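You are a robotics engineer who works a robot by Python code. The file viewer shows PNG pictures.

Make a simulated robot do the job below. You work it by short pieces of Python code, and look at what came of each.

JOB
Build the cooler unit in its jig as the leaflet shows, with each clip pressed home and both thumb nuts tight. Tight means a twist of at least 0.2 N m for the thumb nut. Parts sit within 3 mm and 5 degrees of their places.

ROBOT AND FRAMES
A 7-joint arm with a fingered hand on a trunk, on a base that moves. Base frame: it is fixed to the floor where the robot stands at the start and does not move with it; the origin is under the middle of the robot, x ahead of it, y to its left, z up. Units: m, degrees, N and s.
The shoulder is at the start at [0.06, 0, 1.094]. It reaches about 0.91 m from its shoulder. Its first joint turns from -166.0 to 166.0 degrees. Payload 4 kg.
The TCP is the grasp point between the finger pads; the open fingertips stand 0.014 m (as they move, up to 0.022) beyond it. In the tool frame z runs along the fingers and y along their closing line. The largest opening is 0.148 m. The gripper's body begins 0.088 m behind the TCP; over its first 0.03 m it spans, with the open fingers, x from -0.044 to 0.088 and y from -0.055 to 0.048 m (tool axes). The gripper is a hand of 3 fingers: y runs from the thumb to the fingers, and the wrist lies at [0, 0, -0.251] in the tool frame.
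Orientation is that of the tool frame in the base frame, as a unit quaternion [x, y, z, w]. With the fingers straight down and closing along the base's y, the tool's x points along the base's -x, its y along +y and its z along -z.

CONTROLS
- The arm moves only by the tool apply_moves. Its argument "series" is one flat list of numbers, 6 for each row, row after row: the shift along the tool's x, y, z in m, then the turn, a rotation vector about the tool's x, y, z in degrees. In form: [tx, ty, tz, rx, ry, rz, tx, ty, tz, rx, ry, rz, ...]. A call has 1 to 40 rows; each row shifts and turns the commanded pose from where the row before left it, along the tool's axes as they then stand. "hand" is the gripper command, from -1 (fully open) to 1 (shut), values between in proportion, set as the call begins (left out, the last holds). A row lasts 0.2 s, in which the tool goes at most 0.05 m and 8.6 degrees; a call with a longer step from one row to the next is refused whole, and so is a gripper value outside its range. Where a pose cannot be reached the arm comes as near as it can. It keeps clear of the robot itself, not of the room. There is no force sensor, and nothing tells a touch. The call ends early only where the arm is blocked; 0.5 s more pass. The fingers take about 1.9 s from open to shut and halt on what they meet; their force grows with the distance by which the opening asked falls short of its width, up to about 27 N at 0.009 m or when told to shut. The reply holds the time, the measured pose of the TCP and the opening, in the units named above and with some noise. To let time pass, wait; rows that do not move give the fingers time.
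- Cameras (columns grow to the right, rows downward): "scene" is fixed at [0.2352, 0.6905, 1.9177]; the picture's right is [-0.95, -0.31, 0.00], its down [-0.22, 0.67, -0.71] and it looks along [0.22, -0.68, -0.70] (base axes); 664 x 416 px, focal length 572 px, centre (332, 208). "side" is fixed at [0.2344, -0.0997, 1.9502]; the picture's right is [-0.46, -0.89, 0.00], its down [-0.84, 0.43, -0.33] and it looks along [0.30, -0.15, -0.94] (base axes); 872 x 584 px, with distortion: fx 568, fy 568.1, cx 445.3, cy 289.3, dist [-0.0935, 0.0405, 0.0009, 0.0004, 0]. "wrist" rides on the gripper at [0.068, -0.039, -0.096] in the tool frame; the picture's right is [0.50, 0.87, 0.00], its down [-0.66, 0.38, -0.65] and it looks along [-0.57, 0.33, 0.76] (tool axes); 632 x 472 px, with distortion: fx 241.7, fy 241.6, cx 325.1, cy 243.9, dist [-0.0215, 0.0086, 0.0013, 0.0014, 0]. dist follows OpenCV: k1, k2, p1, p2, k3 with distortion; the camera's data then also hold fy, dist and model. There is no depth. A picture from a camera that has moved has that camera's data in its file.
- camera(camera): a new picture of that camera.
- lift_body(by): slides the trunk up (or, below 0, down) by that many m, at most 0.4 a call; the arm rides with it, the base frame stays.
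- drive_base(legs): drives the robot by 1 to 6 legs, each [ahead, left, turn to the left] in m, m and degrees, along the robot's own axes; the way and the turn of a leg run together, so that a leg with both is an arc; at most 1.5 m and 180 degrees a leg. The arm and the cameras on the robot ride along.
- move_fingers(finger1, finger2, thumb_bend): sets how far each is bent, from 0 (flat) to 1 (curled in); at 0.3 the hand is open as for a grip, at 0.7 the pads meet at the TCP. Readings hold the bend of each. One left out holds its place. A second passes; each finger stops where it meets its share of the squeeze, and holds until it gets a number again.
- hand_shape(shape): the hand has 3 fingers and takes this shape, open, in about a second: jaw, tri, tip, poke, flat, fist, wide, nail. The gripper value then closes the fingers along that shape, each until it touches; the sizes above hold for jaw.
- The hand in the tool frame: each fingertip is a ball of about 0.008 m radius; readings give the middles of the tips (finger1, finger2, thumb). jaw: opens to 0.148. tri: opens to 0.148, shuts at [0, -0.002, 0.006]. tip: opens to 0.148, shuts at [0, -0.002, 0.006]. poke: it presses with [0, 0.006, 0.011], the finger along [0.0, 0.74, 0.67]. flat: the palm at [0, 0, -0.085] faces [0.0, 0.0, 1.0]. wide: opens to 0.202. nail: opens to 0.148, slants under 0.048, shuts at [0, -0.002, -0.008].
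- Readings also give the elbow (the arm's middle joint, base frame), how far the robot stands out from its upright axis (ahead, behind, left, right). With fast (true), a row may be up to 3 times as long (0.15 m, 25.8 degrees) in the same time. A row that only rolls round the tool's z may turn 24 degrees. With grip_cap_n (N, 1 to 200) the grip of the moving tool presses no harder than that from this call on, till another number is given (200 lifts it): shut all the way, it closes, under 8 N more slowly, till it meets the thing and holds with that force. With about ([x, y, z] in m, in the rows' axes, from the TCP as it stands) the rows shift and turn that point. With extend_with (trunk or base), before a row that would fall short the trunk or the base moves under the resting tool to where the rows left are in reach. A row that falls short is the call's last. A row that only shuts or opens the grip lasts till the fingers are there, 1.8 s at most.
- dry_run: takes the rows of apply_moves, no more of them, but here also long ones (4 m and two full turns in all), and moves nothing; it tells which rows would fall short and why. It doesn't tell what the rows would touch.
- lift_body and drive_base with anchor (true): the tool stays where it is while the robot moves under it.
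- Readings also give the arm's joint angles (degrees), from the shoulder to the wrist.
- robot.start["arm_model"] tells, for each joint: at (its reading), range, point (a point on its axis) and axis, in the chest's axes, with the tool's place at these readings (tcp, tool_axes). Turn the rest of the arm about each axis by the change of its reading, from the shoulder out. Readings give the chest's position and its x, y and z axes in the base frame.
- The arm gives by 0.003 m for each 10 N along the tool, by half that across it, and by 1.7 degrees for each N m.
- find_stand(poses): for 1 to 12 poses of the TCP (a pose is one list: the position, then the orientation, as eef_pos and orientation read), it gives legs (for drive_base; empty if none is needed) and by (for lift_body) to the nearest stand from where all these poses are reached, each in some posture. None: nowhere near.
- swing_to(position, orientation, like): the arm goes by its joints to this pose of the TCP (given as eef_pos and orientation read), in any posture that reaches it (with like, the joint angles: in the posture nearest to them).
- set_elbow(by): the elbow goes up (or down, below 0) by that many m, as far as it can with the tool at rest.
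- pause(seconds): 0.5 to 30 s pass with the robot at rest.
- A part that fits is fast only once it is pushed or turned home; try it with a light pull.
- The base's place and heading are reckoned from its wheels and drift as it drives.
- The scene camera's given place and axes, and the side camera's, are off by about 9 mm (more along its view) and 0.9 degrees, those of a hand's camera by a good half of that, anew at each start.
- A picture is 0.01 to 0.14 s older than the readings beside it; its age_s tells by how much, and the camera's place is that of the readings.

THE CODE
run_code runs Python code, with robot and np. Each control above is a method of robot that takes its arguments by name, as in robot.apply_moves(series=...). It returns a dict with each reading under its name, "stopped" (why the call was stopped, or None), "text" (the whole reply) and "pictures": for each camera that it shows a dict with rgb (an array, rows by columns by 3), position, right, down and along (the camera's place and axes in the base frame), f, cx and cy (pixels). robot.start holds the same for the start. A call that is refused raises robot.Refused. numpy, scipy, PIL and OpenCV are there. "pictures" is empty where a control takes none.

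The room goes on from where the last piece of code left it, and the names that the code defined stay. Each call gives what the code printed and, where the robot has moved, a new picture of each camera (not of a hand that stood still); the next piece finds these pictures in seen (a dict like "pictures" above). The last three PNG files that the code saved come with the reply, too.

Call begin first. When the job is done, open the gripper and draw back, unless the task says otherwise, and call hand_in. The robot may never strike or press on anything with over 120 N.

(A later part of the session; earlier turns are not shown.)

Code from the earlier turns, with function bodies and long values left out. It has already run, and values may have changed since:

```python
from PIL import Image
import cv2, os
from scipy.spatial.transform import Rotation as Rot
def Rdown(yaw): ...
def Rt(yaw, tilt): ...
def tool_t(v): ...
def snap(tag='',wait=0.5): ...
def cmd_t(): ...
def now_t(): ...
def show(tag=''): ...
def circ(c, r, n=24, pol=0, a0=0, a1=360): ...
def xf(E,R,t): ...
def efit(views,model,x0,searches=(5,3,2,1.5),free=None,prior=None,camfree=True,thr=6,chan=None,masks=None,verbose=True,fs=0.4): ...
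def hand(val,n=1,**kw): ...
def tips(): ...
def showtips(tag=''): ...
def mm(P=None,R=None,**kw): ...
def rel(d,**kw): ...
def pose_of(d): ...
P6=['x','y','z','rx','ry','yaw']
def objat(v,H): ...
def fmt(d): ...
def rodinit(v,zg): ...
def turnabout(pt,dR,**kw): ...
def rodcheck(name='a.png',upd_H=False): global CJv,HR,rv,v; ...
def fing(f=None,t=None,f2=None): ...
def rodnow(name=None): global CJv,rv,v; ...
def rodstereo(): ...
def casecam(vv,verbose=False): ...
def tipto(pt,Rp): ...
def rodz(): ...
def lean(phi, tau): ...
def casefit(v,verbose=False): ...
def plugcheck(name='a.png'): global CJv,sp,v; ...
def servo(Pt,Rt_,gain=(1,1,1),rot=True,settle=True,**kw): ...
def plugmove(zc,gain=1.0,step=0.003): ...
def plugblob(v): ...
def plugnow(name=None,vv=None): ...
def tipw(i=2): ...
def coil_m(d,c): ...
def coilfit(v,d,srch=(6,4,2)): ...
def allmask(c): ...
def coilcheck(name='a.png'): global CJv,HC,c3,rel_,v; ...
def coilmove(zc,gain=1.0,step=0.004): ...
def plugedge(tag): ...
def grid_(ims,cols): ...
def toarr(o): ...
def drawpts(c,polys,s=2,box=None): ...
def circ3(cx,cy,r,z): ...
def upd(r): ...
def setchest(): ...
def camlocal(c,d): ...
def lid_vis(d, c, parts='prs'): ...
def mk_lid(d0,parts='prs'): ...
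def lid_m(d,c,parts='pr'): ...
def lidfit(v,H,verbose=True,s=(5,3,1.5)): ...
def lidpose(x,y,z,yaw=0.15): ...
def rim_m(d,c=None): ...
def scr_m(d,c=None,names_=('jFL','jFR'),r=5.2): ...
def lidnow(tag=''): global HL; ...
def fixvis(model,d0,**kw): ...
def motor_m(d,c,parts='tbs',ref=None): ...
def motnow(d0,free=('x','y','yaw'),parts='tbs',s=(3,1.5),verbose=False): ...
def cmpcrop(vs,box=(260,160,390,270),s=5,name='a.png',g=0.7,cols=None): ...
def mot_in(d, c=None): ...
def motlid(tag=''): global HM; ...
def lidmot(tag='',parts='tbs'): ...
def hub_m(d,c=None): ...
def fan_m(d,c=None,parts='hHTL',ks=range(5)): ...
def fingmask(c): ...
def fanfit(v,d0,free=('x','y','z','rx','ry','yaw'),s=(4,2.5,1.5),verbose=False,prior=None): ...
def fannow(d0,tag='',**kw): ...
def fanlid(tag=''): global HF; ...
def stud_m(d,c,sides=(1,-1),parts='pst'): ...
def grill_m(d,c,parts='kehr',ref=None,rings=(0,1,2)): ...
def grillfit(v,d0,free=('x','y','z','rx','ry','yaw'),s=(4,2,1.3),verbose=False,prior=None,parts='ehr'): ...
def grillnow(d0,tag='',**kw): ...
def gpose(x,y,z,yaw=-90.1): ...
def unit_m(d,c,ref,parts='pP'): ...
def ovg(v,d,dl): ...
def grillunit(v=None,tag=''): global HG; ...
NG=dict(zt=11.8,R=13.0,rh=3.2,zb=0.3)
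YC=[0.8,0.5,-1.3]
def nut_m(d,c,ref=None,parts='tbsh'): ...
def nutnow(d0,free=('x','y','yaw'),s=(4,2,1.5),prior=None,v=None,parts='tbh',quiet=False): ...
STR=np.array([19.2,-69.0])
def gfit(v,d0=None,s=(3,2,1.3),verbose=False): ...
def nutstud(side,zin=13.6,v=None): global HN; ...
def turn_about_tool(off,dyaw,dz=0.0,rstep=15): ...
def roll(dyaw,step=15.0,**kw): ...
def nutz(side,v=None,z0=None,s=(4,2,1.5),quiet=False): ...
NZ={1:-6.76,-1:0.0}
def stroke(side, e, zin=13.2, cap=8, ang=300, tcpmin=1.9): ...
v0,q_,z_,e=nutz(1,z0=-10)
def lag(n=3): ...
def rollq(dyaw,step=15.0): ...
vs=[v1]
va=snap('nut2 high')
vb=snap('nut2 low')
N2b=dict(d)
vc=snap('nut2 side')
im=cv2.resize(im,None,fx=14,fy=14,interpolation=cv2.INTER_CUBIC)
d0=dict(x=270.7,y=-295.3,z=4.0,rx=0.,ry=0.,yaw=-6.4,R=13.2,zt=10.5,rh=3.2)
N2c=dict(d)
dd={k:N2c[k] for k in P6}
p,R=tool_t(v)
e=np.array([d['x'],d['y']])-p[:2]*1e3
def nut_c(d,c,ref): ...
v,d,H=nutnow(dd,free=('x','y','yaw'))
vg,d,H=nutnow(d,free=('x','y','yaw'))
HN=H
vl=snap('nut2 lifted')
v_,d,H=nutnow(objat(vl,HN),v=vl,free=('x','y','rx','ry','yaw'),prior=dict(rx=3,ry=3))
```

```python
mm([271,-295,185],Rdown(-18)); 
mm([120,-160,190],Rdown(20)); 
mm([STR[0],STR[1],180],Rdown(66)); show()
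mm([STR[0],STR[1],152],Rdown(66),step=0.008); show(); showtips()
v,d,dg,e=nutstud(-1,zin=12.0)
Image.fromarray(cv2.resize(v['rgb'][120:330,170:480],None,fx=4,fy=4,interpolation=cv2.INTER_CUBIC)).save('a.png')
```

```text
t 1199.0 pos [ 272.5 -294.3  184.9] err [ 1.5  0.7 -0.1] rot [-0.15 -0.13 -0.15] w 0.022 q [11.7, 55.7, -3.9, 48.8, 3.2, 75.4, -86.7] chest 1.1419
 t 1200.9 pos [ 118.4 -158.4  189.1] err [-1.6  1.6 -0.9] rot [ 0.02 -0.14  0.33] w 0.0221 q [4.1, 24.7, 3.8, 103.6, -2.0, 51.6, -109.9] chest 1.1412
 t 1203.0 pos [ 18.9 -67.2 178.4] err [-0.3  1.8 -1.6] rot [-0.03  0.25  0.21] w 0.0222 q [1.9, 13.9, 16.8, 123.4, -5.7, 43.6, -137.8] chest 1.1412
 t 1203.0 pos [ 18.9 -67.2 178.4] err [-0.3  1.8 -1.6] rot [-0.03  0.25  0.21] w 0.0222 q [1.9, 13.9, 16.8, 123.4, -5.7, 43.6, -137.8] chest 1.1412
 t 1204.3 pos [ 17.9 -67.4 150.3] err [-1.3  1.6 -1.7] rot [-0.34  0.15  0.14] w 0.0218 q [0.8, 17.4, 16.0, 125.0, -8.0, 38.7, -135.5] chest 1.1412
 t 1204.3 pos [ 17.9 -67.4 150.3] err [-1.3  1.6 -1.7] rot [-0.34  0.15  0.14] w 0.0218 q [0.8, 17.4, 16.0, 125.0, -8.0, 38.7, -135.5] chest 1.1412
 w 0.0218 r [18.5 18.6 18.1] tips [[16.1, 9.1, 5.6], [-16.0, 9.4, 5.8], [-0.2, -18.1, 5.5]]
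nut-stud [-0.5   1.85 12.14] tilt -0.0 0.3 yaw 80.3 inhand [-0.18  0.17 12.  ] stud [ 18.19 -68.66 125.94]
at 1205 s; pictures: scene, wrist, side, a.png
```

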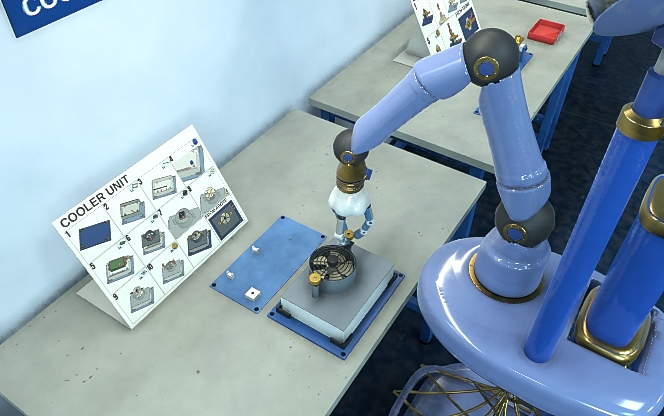

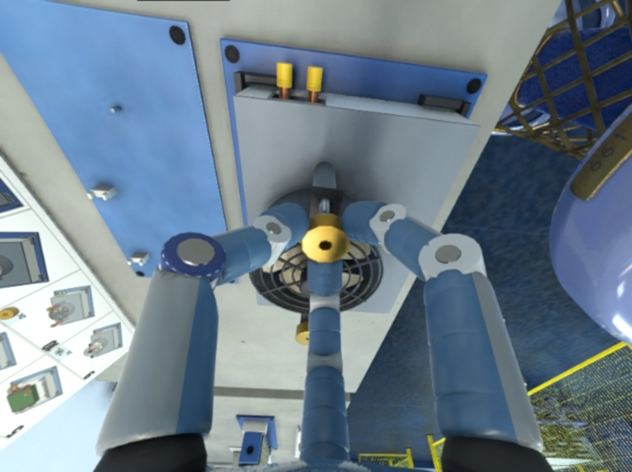

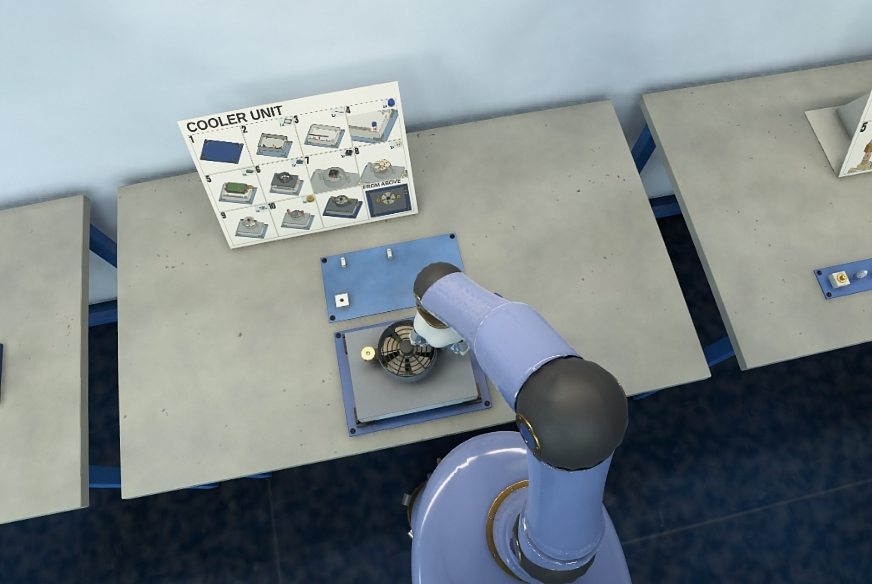

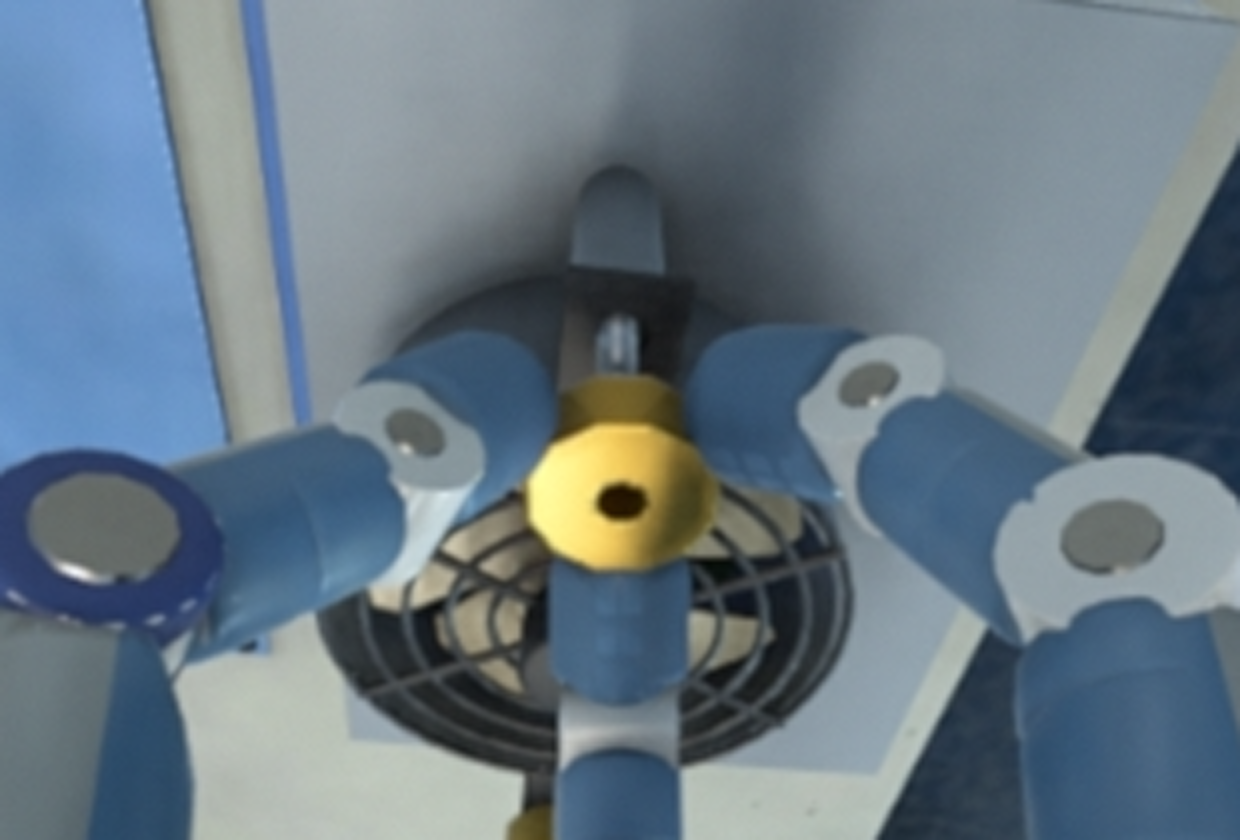

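```python
rel([0.4,-1.7,-3],step=0.002)
v1_,d,dg,e=nutstud(-1,zin=12.0)
rollq(-90,15); show()
v2_,d,dg,e=nutstud(-1,zin=12.0)
cmpcrop([v1_,v2_],box=(275,165,375,275),s=7)
```

```text
t 1205.4 pos [ 17.3 -68.8 147.8] err [-2.3  1.9 -1.2] rot [-0.32  0.16  0.08] w 0.0218 q [0.9, 17.6, 15.9, 125.4, -8.1, 38.1, -135.5] chest 1.1412
nut-stud [-1.07  0.37  9.66] tilt -0.2 0.2 yaw 80.7 inhand [-0.21  0.16 12.  ] stud [ 18.24 -68.9  126.06]
 t 1207.6 pos [ 19.5 -68.  147.7] err [-0.1  2.7 -1.3] rot [-0.03  0.1   0.22] w 0.0211 q [-16.4, 17.2, -3.7, 125.1, 1.8, 37.8, -54.9] chest 1.1411
nut-stud [0.49 1.13 8.64] tilt -0.4 -0.5 yaw -8.8 inhand [ 0.1   0.15 12.  ] stud [ 18.39 -68.78 126.71]
at 1208 s; pictures: scene, wrist, side, a.png
```

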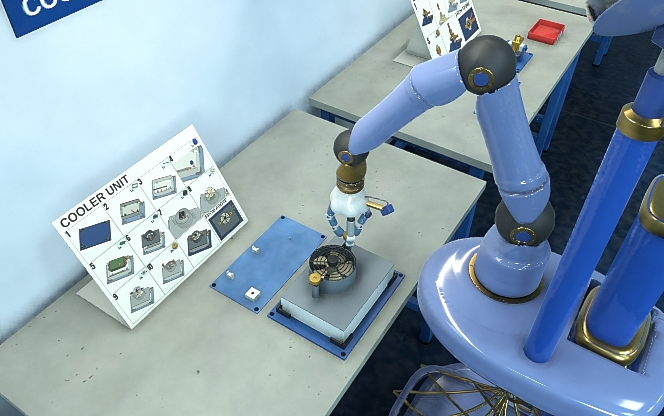

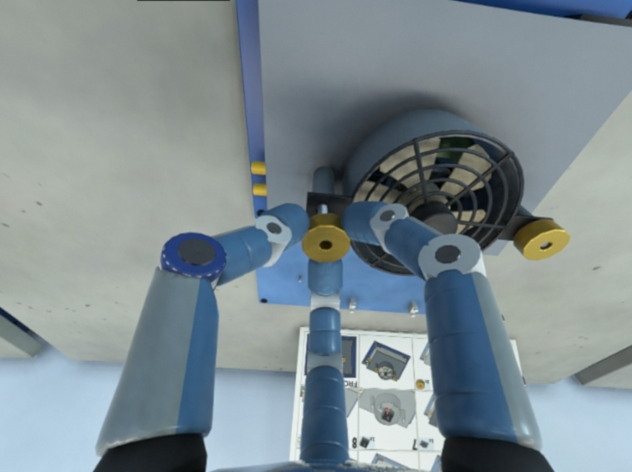

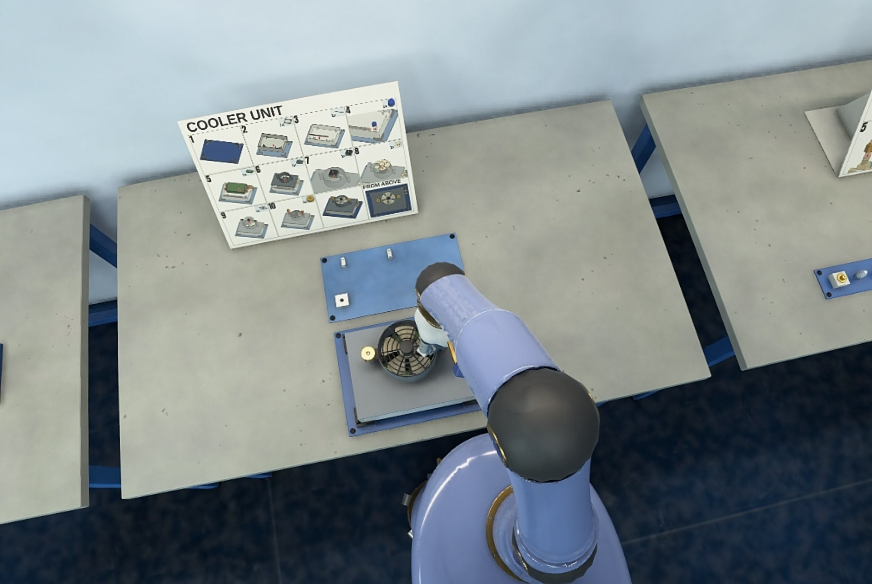

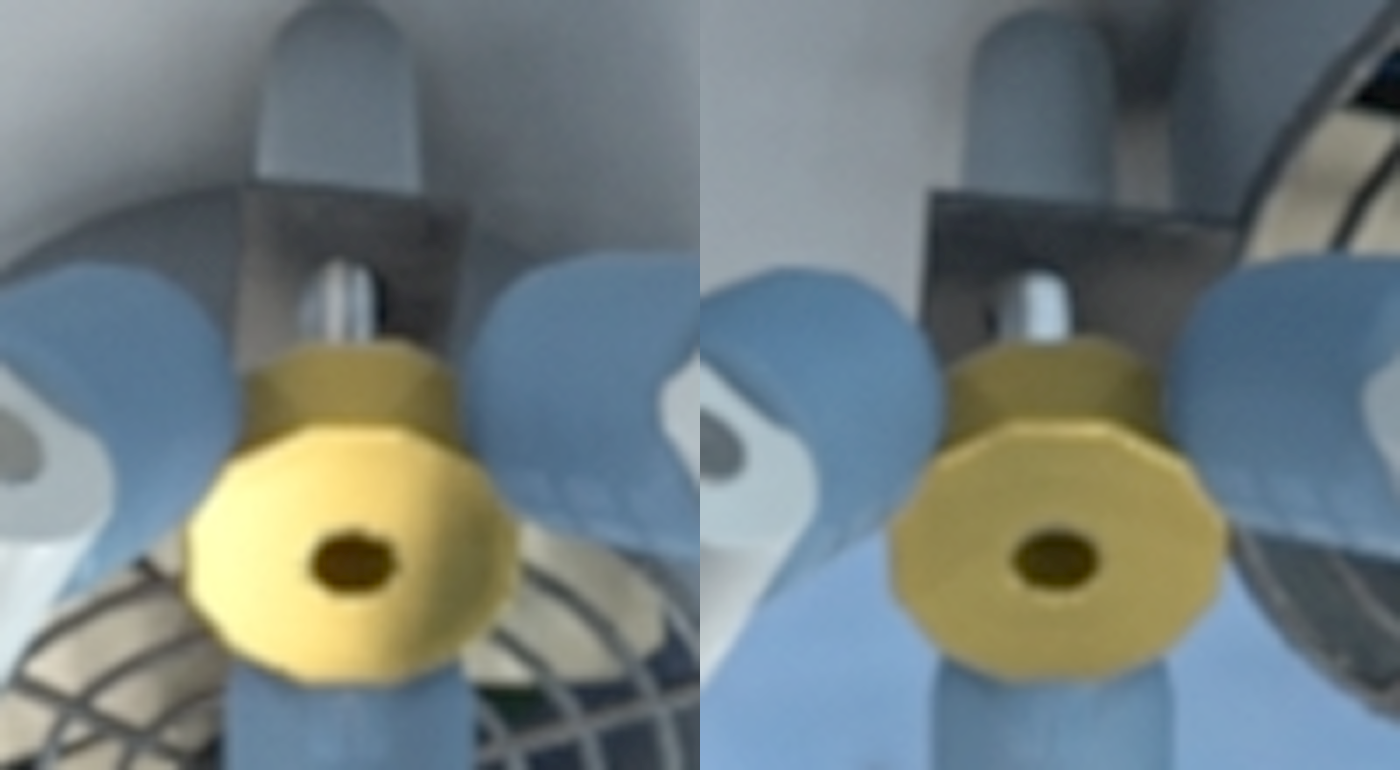

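```python
for k in range(3):
    dz=-(e[2]-5.5) if k==0 else 0
    rel([-e[0]*0.9,-e[1]*0.9,dz],step=0.002)
    v,d,dg,e=nutstud(-1,zin=12.0)
    if np.hypot(e[0],e[1])<0.4: break
cmpcrop([v],box=(275,165,375,275),s=7)
```

```text
t 1208.7 pos [ 18.7 -69.7 144.7] err [-0.4  2.1 -1.1] rot [-0.03  0.24  0.41] w 0.0214 q [-16.1, 17.5, -3.6, 125.4, 1.8, 37.4, -55.3] chest 1.1411
nut-stud [-0.05  0.23  6.34] tilt -0.9 -0.7 yaw -8.0 inhand [ 0.07  0.1  12.  ] stud [ 18.5  -69.36 126.72]
at 1209 s; pictures: scene, wrist, side, a.png
```

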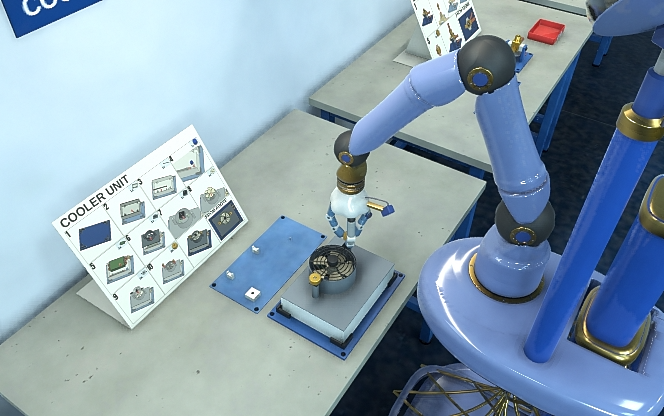

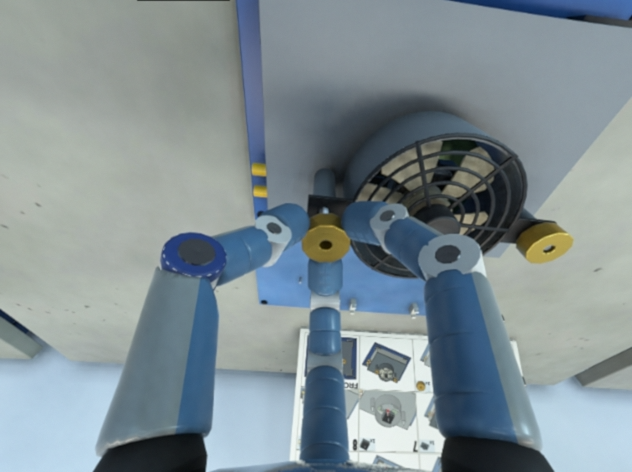

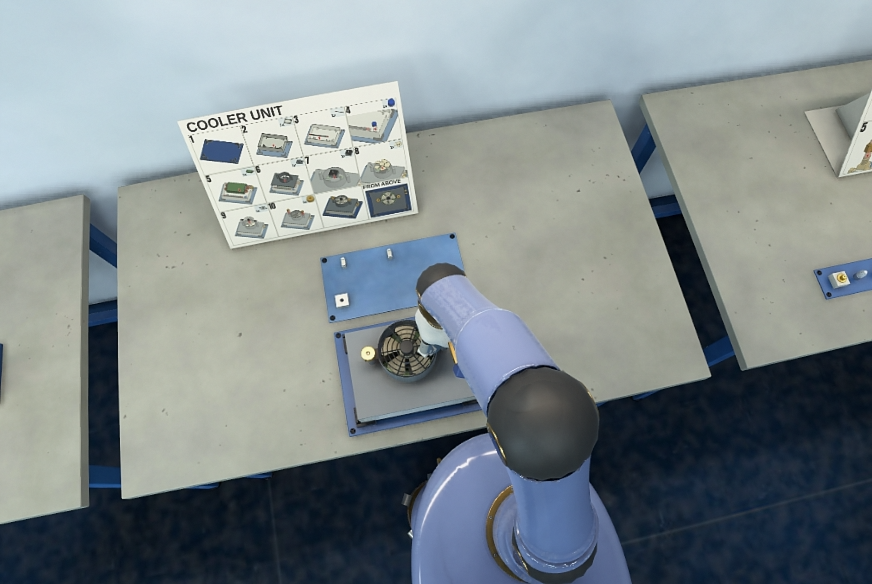

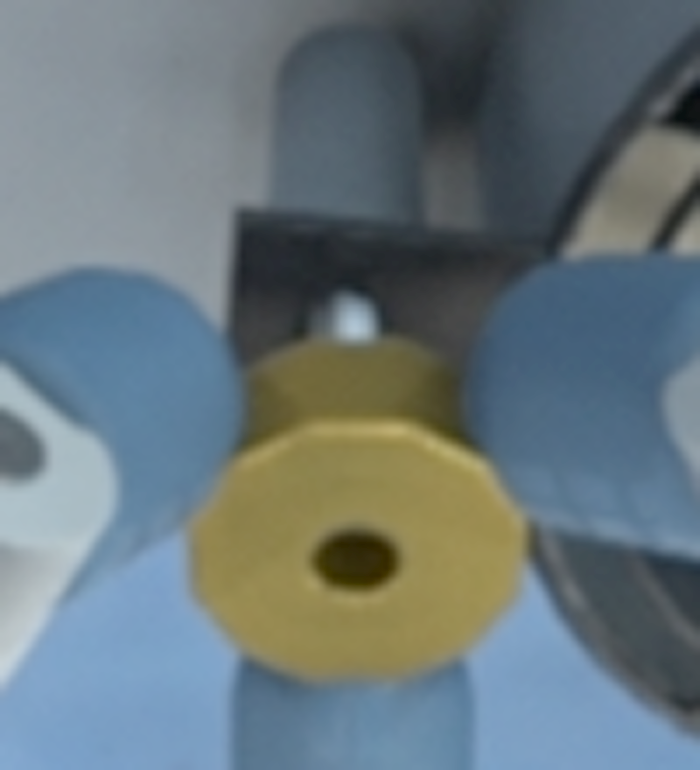

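```python
vs=[]
for k in range(6):
    rel([0,-0.15 if k==0 else 0,-1.5],step=0.001)
    v,d,dg,e=nutstud(-1,zin=12.0); vs.append(v)
    p,R=now_t();pc,_=cmd_t(); ez=(p-pc)[2]*1e3
    if ez>0.2 or abs(d['rx'])>3.5 or abs(d['ry'])>3.5 or abs(HN[1][0])+abs(HN[1][1])>1.3: print('resist',ez); break
showtips()
cmpcrop(vs,box=(275,175,375,275),s=4,cols=3)
```

```text
t 1209.9 pos [ 18.3 -69.2 143.1] err [-0.9  2.7 -1.3] rot [0.01 0.1  0.48] w 0.0214 q [-16.1, 17.6, -3.5, 125.6, 1.8, 36.9, -55.3] chest 1.1411
nut-stud [-0.73 -0.08  4.01] tilt -0.5 -0.6 yaw -11.4 inhand [ 0.1   0.14 12.  ] stud [ 18.31 -68.82 126.65]
 t 1211.0 pos [ 18.4 -69.4 141.2] err [-0.8  2.4 -1.7] rot [0.02 0.18 0.42] w 0.0214 q [-16.0, 17.9, -3.5, 125.6, 1.9, 36.7, -55.4] chest 1.1411
nut-stud [-0.48 -0.4   2.6 ] tilt -0.6 -0.3 yaw -11.8 inhand [ 0.1   0.12 12.  ] stud [ 18.28 -69.19 126.37]
 t 1212.4 pos [ 19.  -70.3 139.5] err [-0.1  1.6 -1.9] rot [0.   0.17 0.49] w 0.0214 q [-15.9, 18.2, -3.5, 125.6, 1.9, 36.4, -55.6] chest 1.1411
nut-stud [ 0.26 -1.04  0.45] tilt -0.6 -0.5 yaw -10.7 inhand [ 0.11  0.08 12.  ] stud [ 18.07 -68.99 126.6 ]
 t 1213.3 pos [ 19.7 -70.1 138.2] err [ 0.5  1.7 -1.7] rot [0.   0.1  0.49] w 0.0214 q [-15.9, 18.4, -3.5, 125.6, 1.9, 36.1, -55.6] chest 1.1411
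nut-stud [ 0.39 -0.85 -1.23] tilt -0.6 -0.5 yaw -10.8 inhand [ 0.12  0.12 12.  ] stud [ 18.6  -69.03 126.7 ]
 t 1214.3 pos [ 19.6 -70.  137.3] err [ 0.5  1.9 -1.1] rot [-0.    0.1   0.49] w 0.0214 q [-15.9, 18.5, -3.5, 125.6, 1.9, 36.0, -55.6] chest 1.1411
nut-stud [ 0.46 -0.77 -1.65] tilt -0.8 -0.6 yaw -8.6 inhand [ 0.12  0.09 12.  ] stud [ 18.63 -68.95 126.76]
 t 1215.6 pos [ 18.9 -70.2 135.3] err [-0.2  1.7 -1.5] rot [0.03 0.14 0.02] w 0.0214 q [-15.9, 18.7, -3.5, 125.8, 2.0, 35.6, -55.2] chest 1.1411
nut-stud [ 0.34 -0.95 -3.68] tilt -1.0 -0.5 yaw -11.0 inhand [ 0.02  0.2  12.  ] stud [ 18.13 -69.18 126.72]
 w 0.0214 r [18.5 18.7 17.5] tips [[16.1, 9.1, 5.6], [-16.0, 9.7, 5.7], [0.7, -17.5, 5.8]]
at 1216 s; pictures: scene, wrist, side, a.png
```

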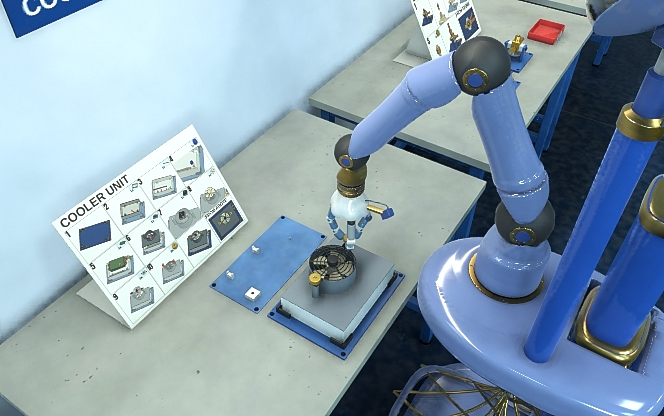

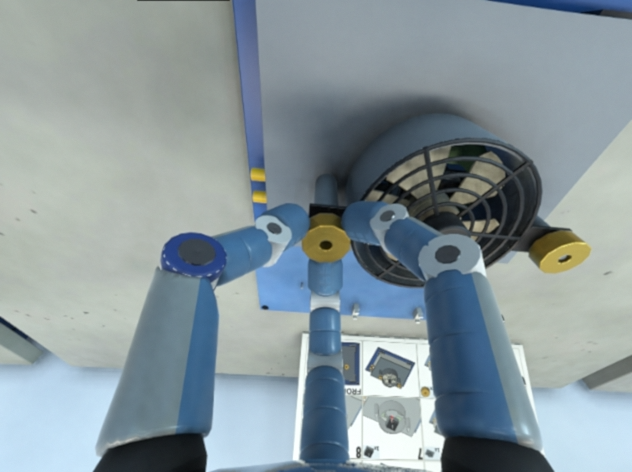

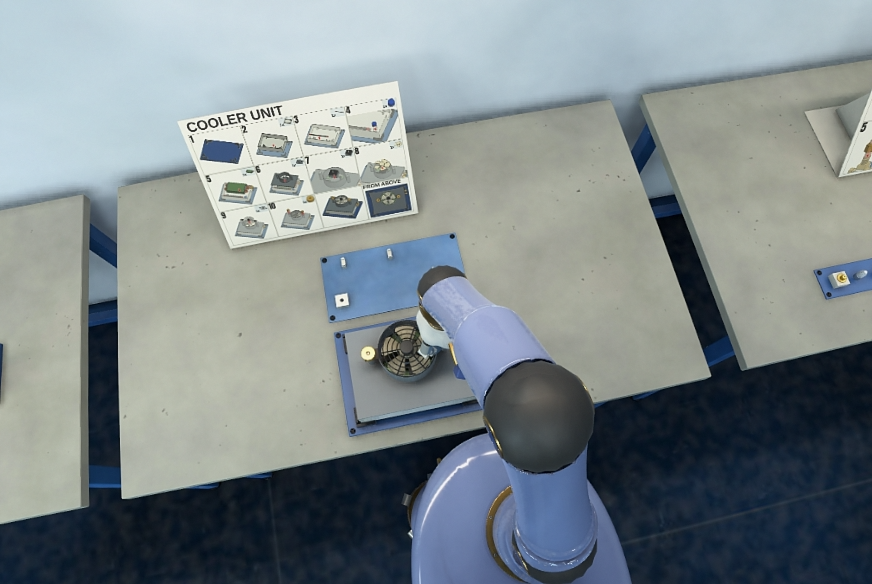

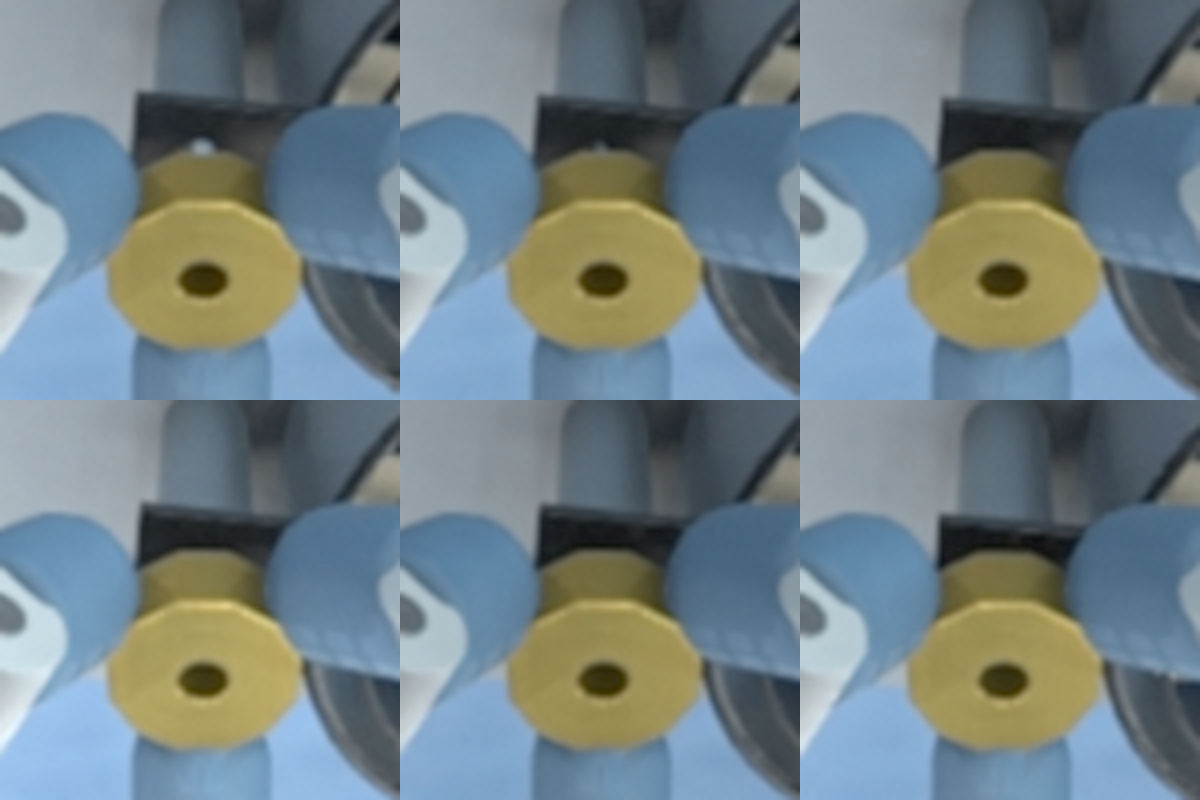

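```python
vs=[]
for k in range(3):
    rel([0,0.5 if k==0 else 0,-1.0],step=0.001)
    v,d,dg,e=nutstud(-1,zin=12.0); vs.append(v)
    p,R=now_t();pc,_=cmd_t(); ez=(p-pc)[2]*1e3
    if ez>-0.4: print('resist',ez); break
roll(-100,12); v,q_,z_,e=nutz(-1,z0=-5.5); vs.append(v)
roll(-104,12); v,q_,z_,e=nutz(-1,z0=-5.5); vs.append(v); showtips()
cmpcrop(vs,box=(275,175,375,275),s=4,cols=3)
```

```text
t 1216.5 pos [ 19.  -70.2 135.3] err [-0.2  1.2 -0.5] rot [0.03 0.14 0.01] w 0.0214 q [-15.9, 18.7, -3.5, 125.8, 2.0, 35.6, -55.2] chest 1.1411
nut-stud [ 0.32 -0.93 -3.66] tilt -0.7 -0.5 yaw -10.7 inhand [ 0.04  0.21 12.  ] stud [ 18.15 -69.2  126.71]
 t 1217.7 pos [ 19.1 -70.3 133.4] err [-0.1  1.  -1.5] rot [0.   0.13 0.01] w 0.0213 q [-15.9, 19.0, -3.5, 125.9, 2.0, 35.2, -55.2] chest 1.1411
nut-stud [ 0.61 -0.69 -5.3 ] tilt -0.5 -0.4 yaw -10.6 inhand [-0.25  0.66 12.  ] stud [ 18.54 -69.29 126.68]
 t 1218.6 pos [ 18.8 -70.4 132.5] err [-0.3  1.  -1.3] rot [-0.01  0.2   0.01] w 0.0214 q [-15.9, 19.1, -3.5, 125.9, 2.0, 35.2, -55.2] chest 1.1412
nut-stud [ 1.26 -0.6  -6.01] tilt -0.2 -1.0 yaw -10.7 inhand [-0.8   0.77 12.  ] stud [ 18.43 -69.26 126.57]
 t 1221.3 pos [ 18.9 -70.3 132.8] err [-0.3  1.  -1.1] rot [-0.13 -0.04 -0.03] w 0.0228 q [-34.6, 20.6, -24.4, 126.0, 14.1, 35.9, 34.0] chest 1.1411
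nut z vs stud tip -5.57 side 0.92 inhand [ 0.71  0.25 11.12] tcp-stud [ 0.31 -0.5   5.55] grill [18.2, -0.9, 111.0, -90.3]
 t 1224.0 pos [ 18.5 -70.2 131.9] err [-0.6  1.2 -1.9] rot [-0.09 -0.09  0.04] w 0.0212 q [-55.6, 27.3, -49.7, 126.0, 32.7, 40.2, 121.0] chest 1.1417
nut z vs stud tip -7.04 side 0.07 inhand [-1.36  0.4  13.29] tcp-stud [ 1.17 -0.78  6.26] grill [17.5, -0.4, 109.4, -90.6]
 w 0.021 r [18.2 18.5 18.4] tips [[15.8, 9.1, 6.2], [-16.1, 9.2, 6.0], [0.2, -18.4, 5.8]]
at 1224 s; pictures: scene, wrist, side, a.png
```

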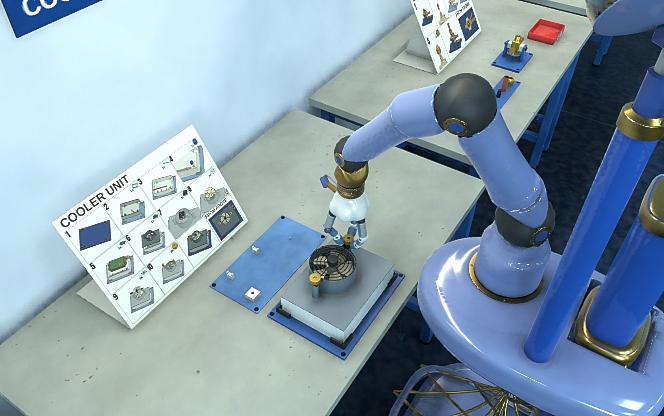

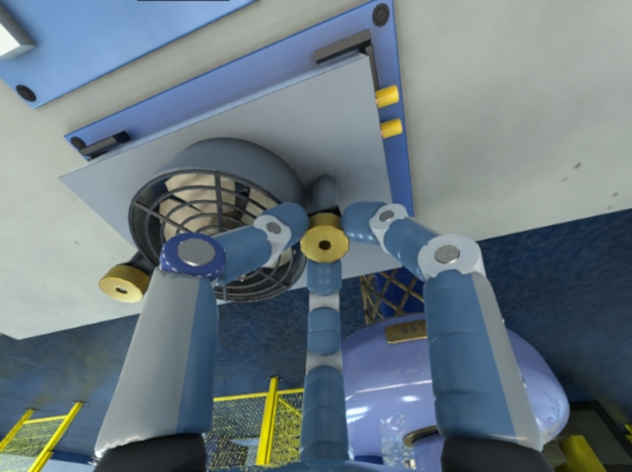

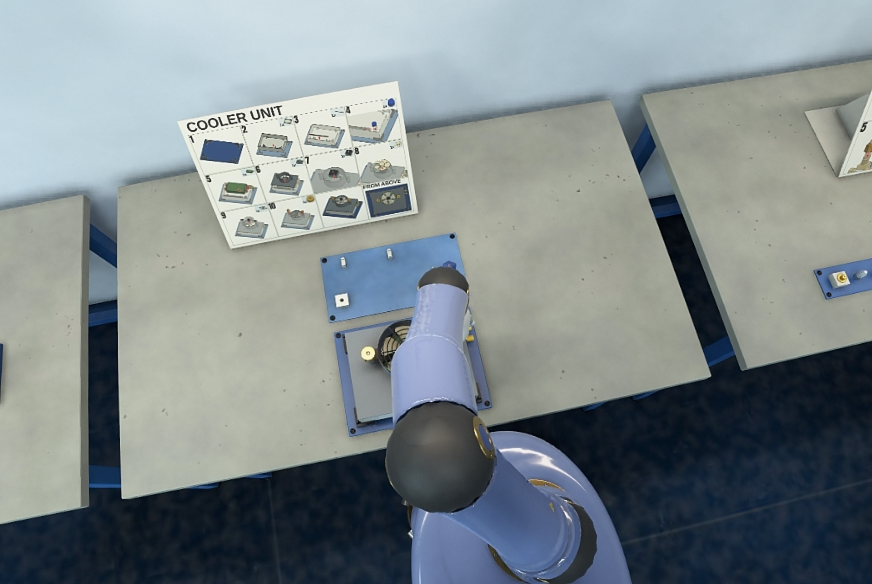

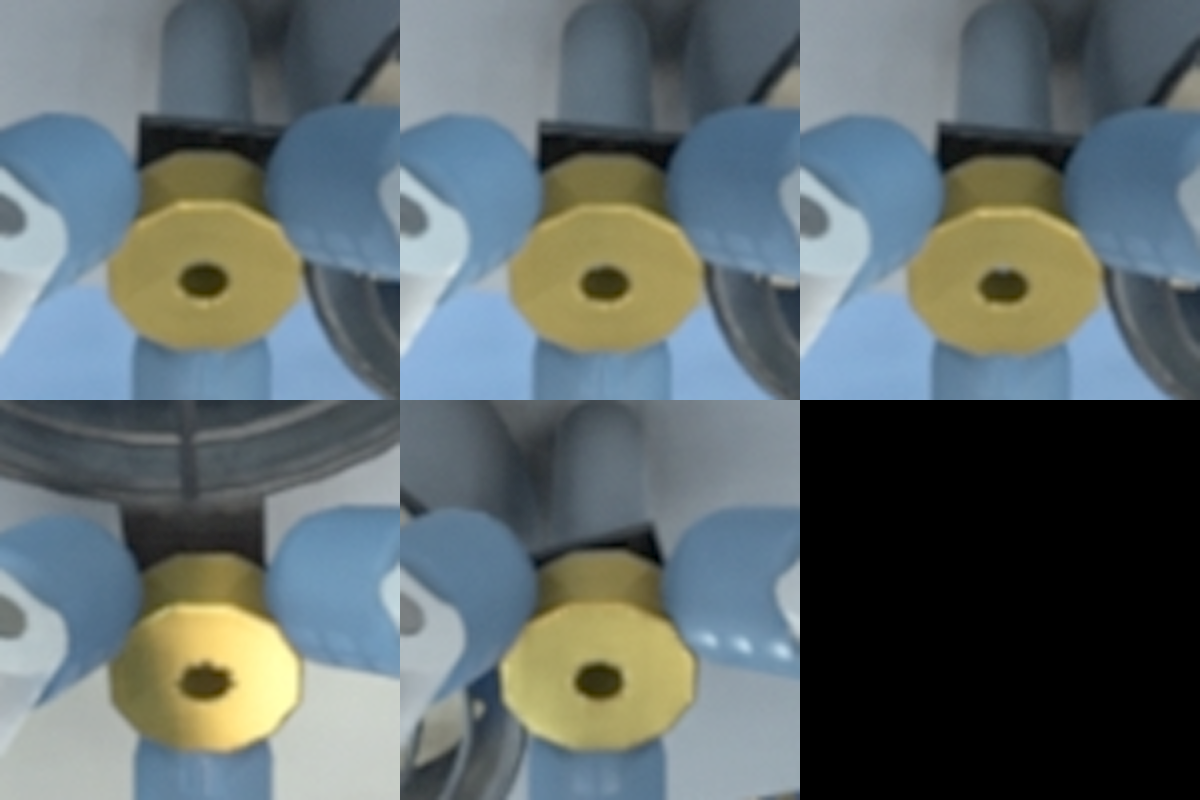

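```python
hand(0.45,n=2); rel([0,0,1.0])
roll(300,22)
v,q_,z_,e=nutz(-1,z0=-5.5); NZ[-1]=z_; vs=[v]
for k in range(2):
    e,va,vb,v=stroke(-1,e,zin=11.3,cap=8,ang=300,tcpmin=1.7); vs+=[va,vb,v]
cmpcrop(vs,box=(275,175,375,275),s=4,cols=4)
```

```text
t 1226.5 pos [ 17.1 -70.9 132.6] err [-2.   0.5 -2.2] rot [-0.11 -0.08  0.25] w 0.0393 q [-55.7, 27.1, -49.8, 126.2, 32.5, 40.2, 120.9] chest 1.1417
 t 1229.8 pos [ 17.2 -69.5 132.2] err [-1.9  1.9 -2.7] rot [-0.14 -0.05  0.31] w 0.0393 q [2.8, 19.9, 17.9, 126.1, -10.6, 35.3, -139.7] chest 1.1415
nut z vs stud tip -6.59 side -0.50 inhand [-1.4  -0.53 13.84] tcp-stud [-0.45 -1.05  7.25] grill [18.0, 0.4, 109.4, -90.3]
 t 1231.0 pos [ 17.8 -69.4 130.1] err [-1.7  1.2 -2.2] rot [-0.11  0.05  0.23] w 0.0393 q [2.7, 20.2, 17.8, 126.1, -10.7, 35.1, -139.5] chest 1.1415
 t 1237.6 pos [ 18.4 -69.9 129.4] err [-1.1  0.7 -2.9] rot [-0.07  0.2   0.12] w 0.02 q [-56.6, 28.7, -51.1, 125.8, 34.8, 40.9, 119.2] chest 1.1424
 w 0.0208 r [17.3 19.2 18.9] tips [[15.2, 8.2, 6.4], [-16.6, 9.6, 5.7], [-0.1, -18.9, 6.1]]
 t 1240.0 pos [ 17.6 -70.5 130.7] err [-1.8  0.2 -2.6] rot [0.02 0.09 0.14] w 0.0414 q [-56.8, 28.3, -51.3, 126.1, 34.6, 40.8, 119.2] chest 1.1424
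 t 1243.2 pos [ 18.6 -68.5 132.2] err [-0.9  2.2 -1.1] rot [-0.21  0.02  0.59] w 0.0414 q [2.0, 20.0, 17.2, 125.8, -10.4, 35.5, -140.0] chest 1.1416
nut z vs stud tip -7.46 side -0.57 inhand [-1.82  0.41 13.81] tcp-stud [ 0.4  -1.68  6.35] grill [18.0, 1.7, 109.6, -90.4]
 t 1244.3 pos [ 17.7 -68.4 129.8] err [-1.5  1.1 -1. ] rot [-0.24  0.06  0.27] w 0.0414 q [1.8, 20.3, 17.0, 125.9, -10.5, 35.2, -139.6] chest 1.1416
 t 1250.8 pos [ 17.8 -69.  128.8] err [-1.4  0.4 -2. ] rot [ 0.12 -0.01 -0.21] w 0.0206 q [-56.9, 28.7, -51.4, 126.1, 35.4, 40.7, 119.0] chest 1.1418
 w 0.0213 r [18.5 17.5 19.3] tips [[16.2, 8.9, 6.0], [-15.6, 8.0, 5.8], [-0.6, -19.3, 6.4]]
 t 1253.1 pos [ 18.1 -69.7 129.9] err [-1.1 -0.2 -1.9] rot [ 0.06 -0.    0.03] w 0.0403 q [-57.0, 28.6, -51.5, 126.0, 35.1, 40.8, 119.0] chest 1.1417
 t 1256.6 pos [ 17.8 -68.8 130.5] err [-1.4  0.7 -1.3] rot [-0.16 -0.15  0.25] w 0.0407 q [2.0, 20.1, 17.2, 126.1, -10.5, 35.0, -139.6] chest 1.1416
nut z vs stud tip -8.18 side -0.48 inhand [-1.02  0.47 12.9 ] tcp-stud [ 0.57 -0.98  4.73] grill [17.7, 1.6, 109.2, -90.4]
at 1257 s; pictures: scene, wrist, side, a.png
```

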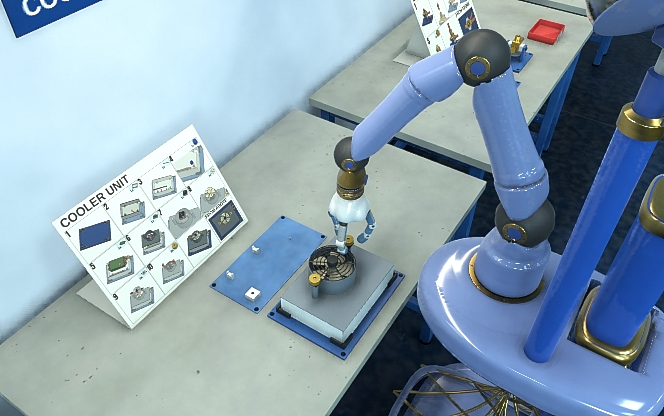

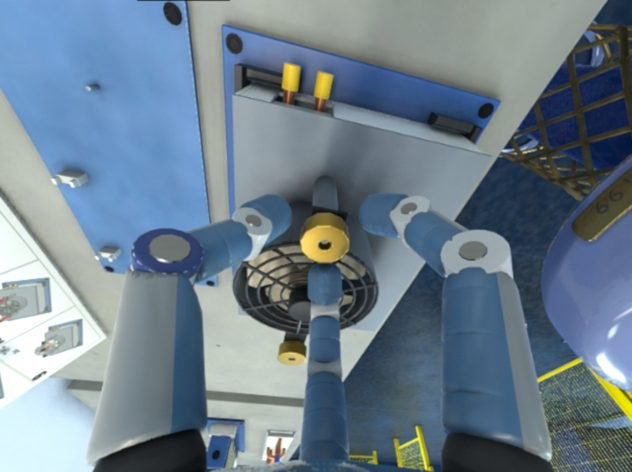

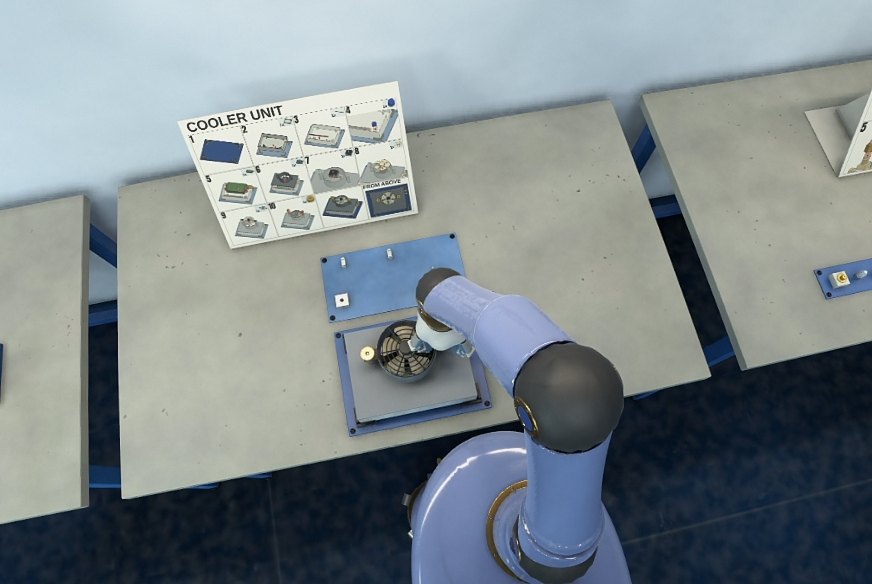

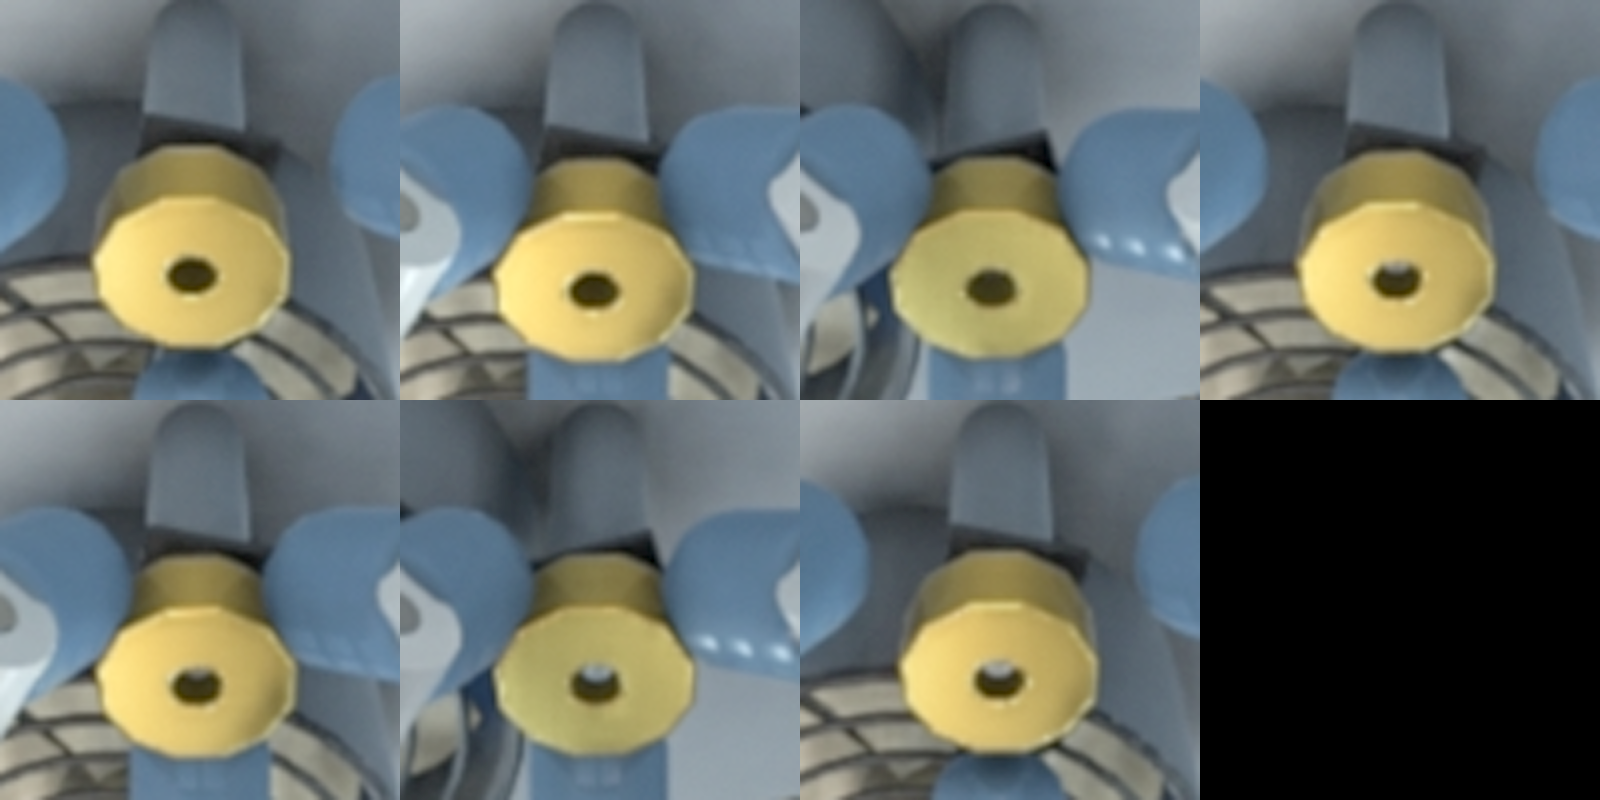

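```python
def lagnow():
    p,R=now_t();pc,Rcm=cmd_t(); T=tips()
    az=np.degrees(np.arctan2(T[:,1],T[:,0]))
    return Rot.from_matrix(R@Rcm.T).as_rotvec(degrees=True)[2],az
def stroke2(side,e,zin=11.0,cap=8,ang=300,seg_=30,tcpmin=1.7):
    tz=max(NZ[side]+zin,tcpmin)
    rel([-0.6*e[0],-0.6*e[1],tz-e[2]],step=0.002)
    hand(1.0,n=2,grip_cap_n=cap)
    vv=[snap('gripped')]; done=0; hit=False
    while done<ang:
        rollq(-seg_,10); done+=seg_
        v=snap('turning'); vv.append(v); l,az=lagnow()
        print(done,'lag %.2f'%l,az.round(0))
        if az[0]<20 or l>0.75: hit=True; break
    return vv,done,hit
vv,done,hit=stroke2(-1,e)
cmpcrop(vv,box=(285,195,365,275),s=4,cols=4)
```

```text
t 1257.7 pos [ 17.2 -66.9 128.5] err [-1.7  2.  -1.4] rot [-0.07 -0.24  0.17] w 0.0408 q [1.8, 20.3, 17.2, 126.3, -10.6, 34.5, -139.2] chest 1.1417
30 lag 0.10 [ 30. 147. -90.]
60 lag 0.08 [ 34. 147. -90.]
90 lag 0.17 [ 25. 147. -90.]
120 lag 0.20 [  2. 153. -90.]
at 1266 s; pictures: scene, wrist, side, a.png
```

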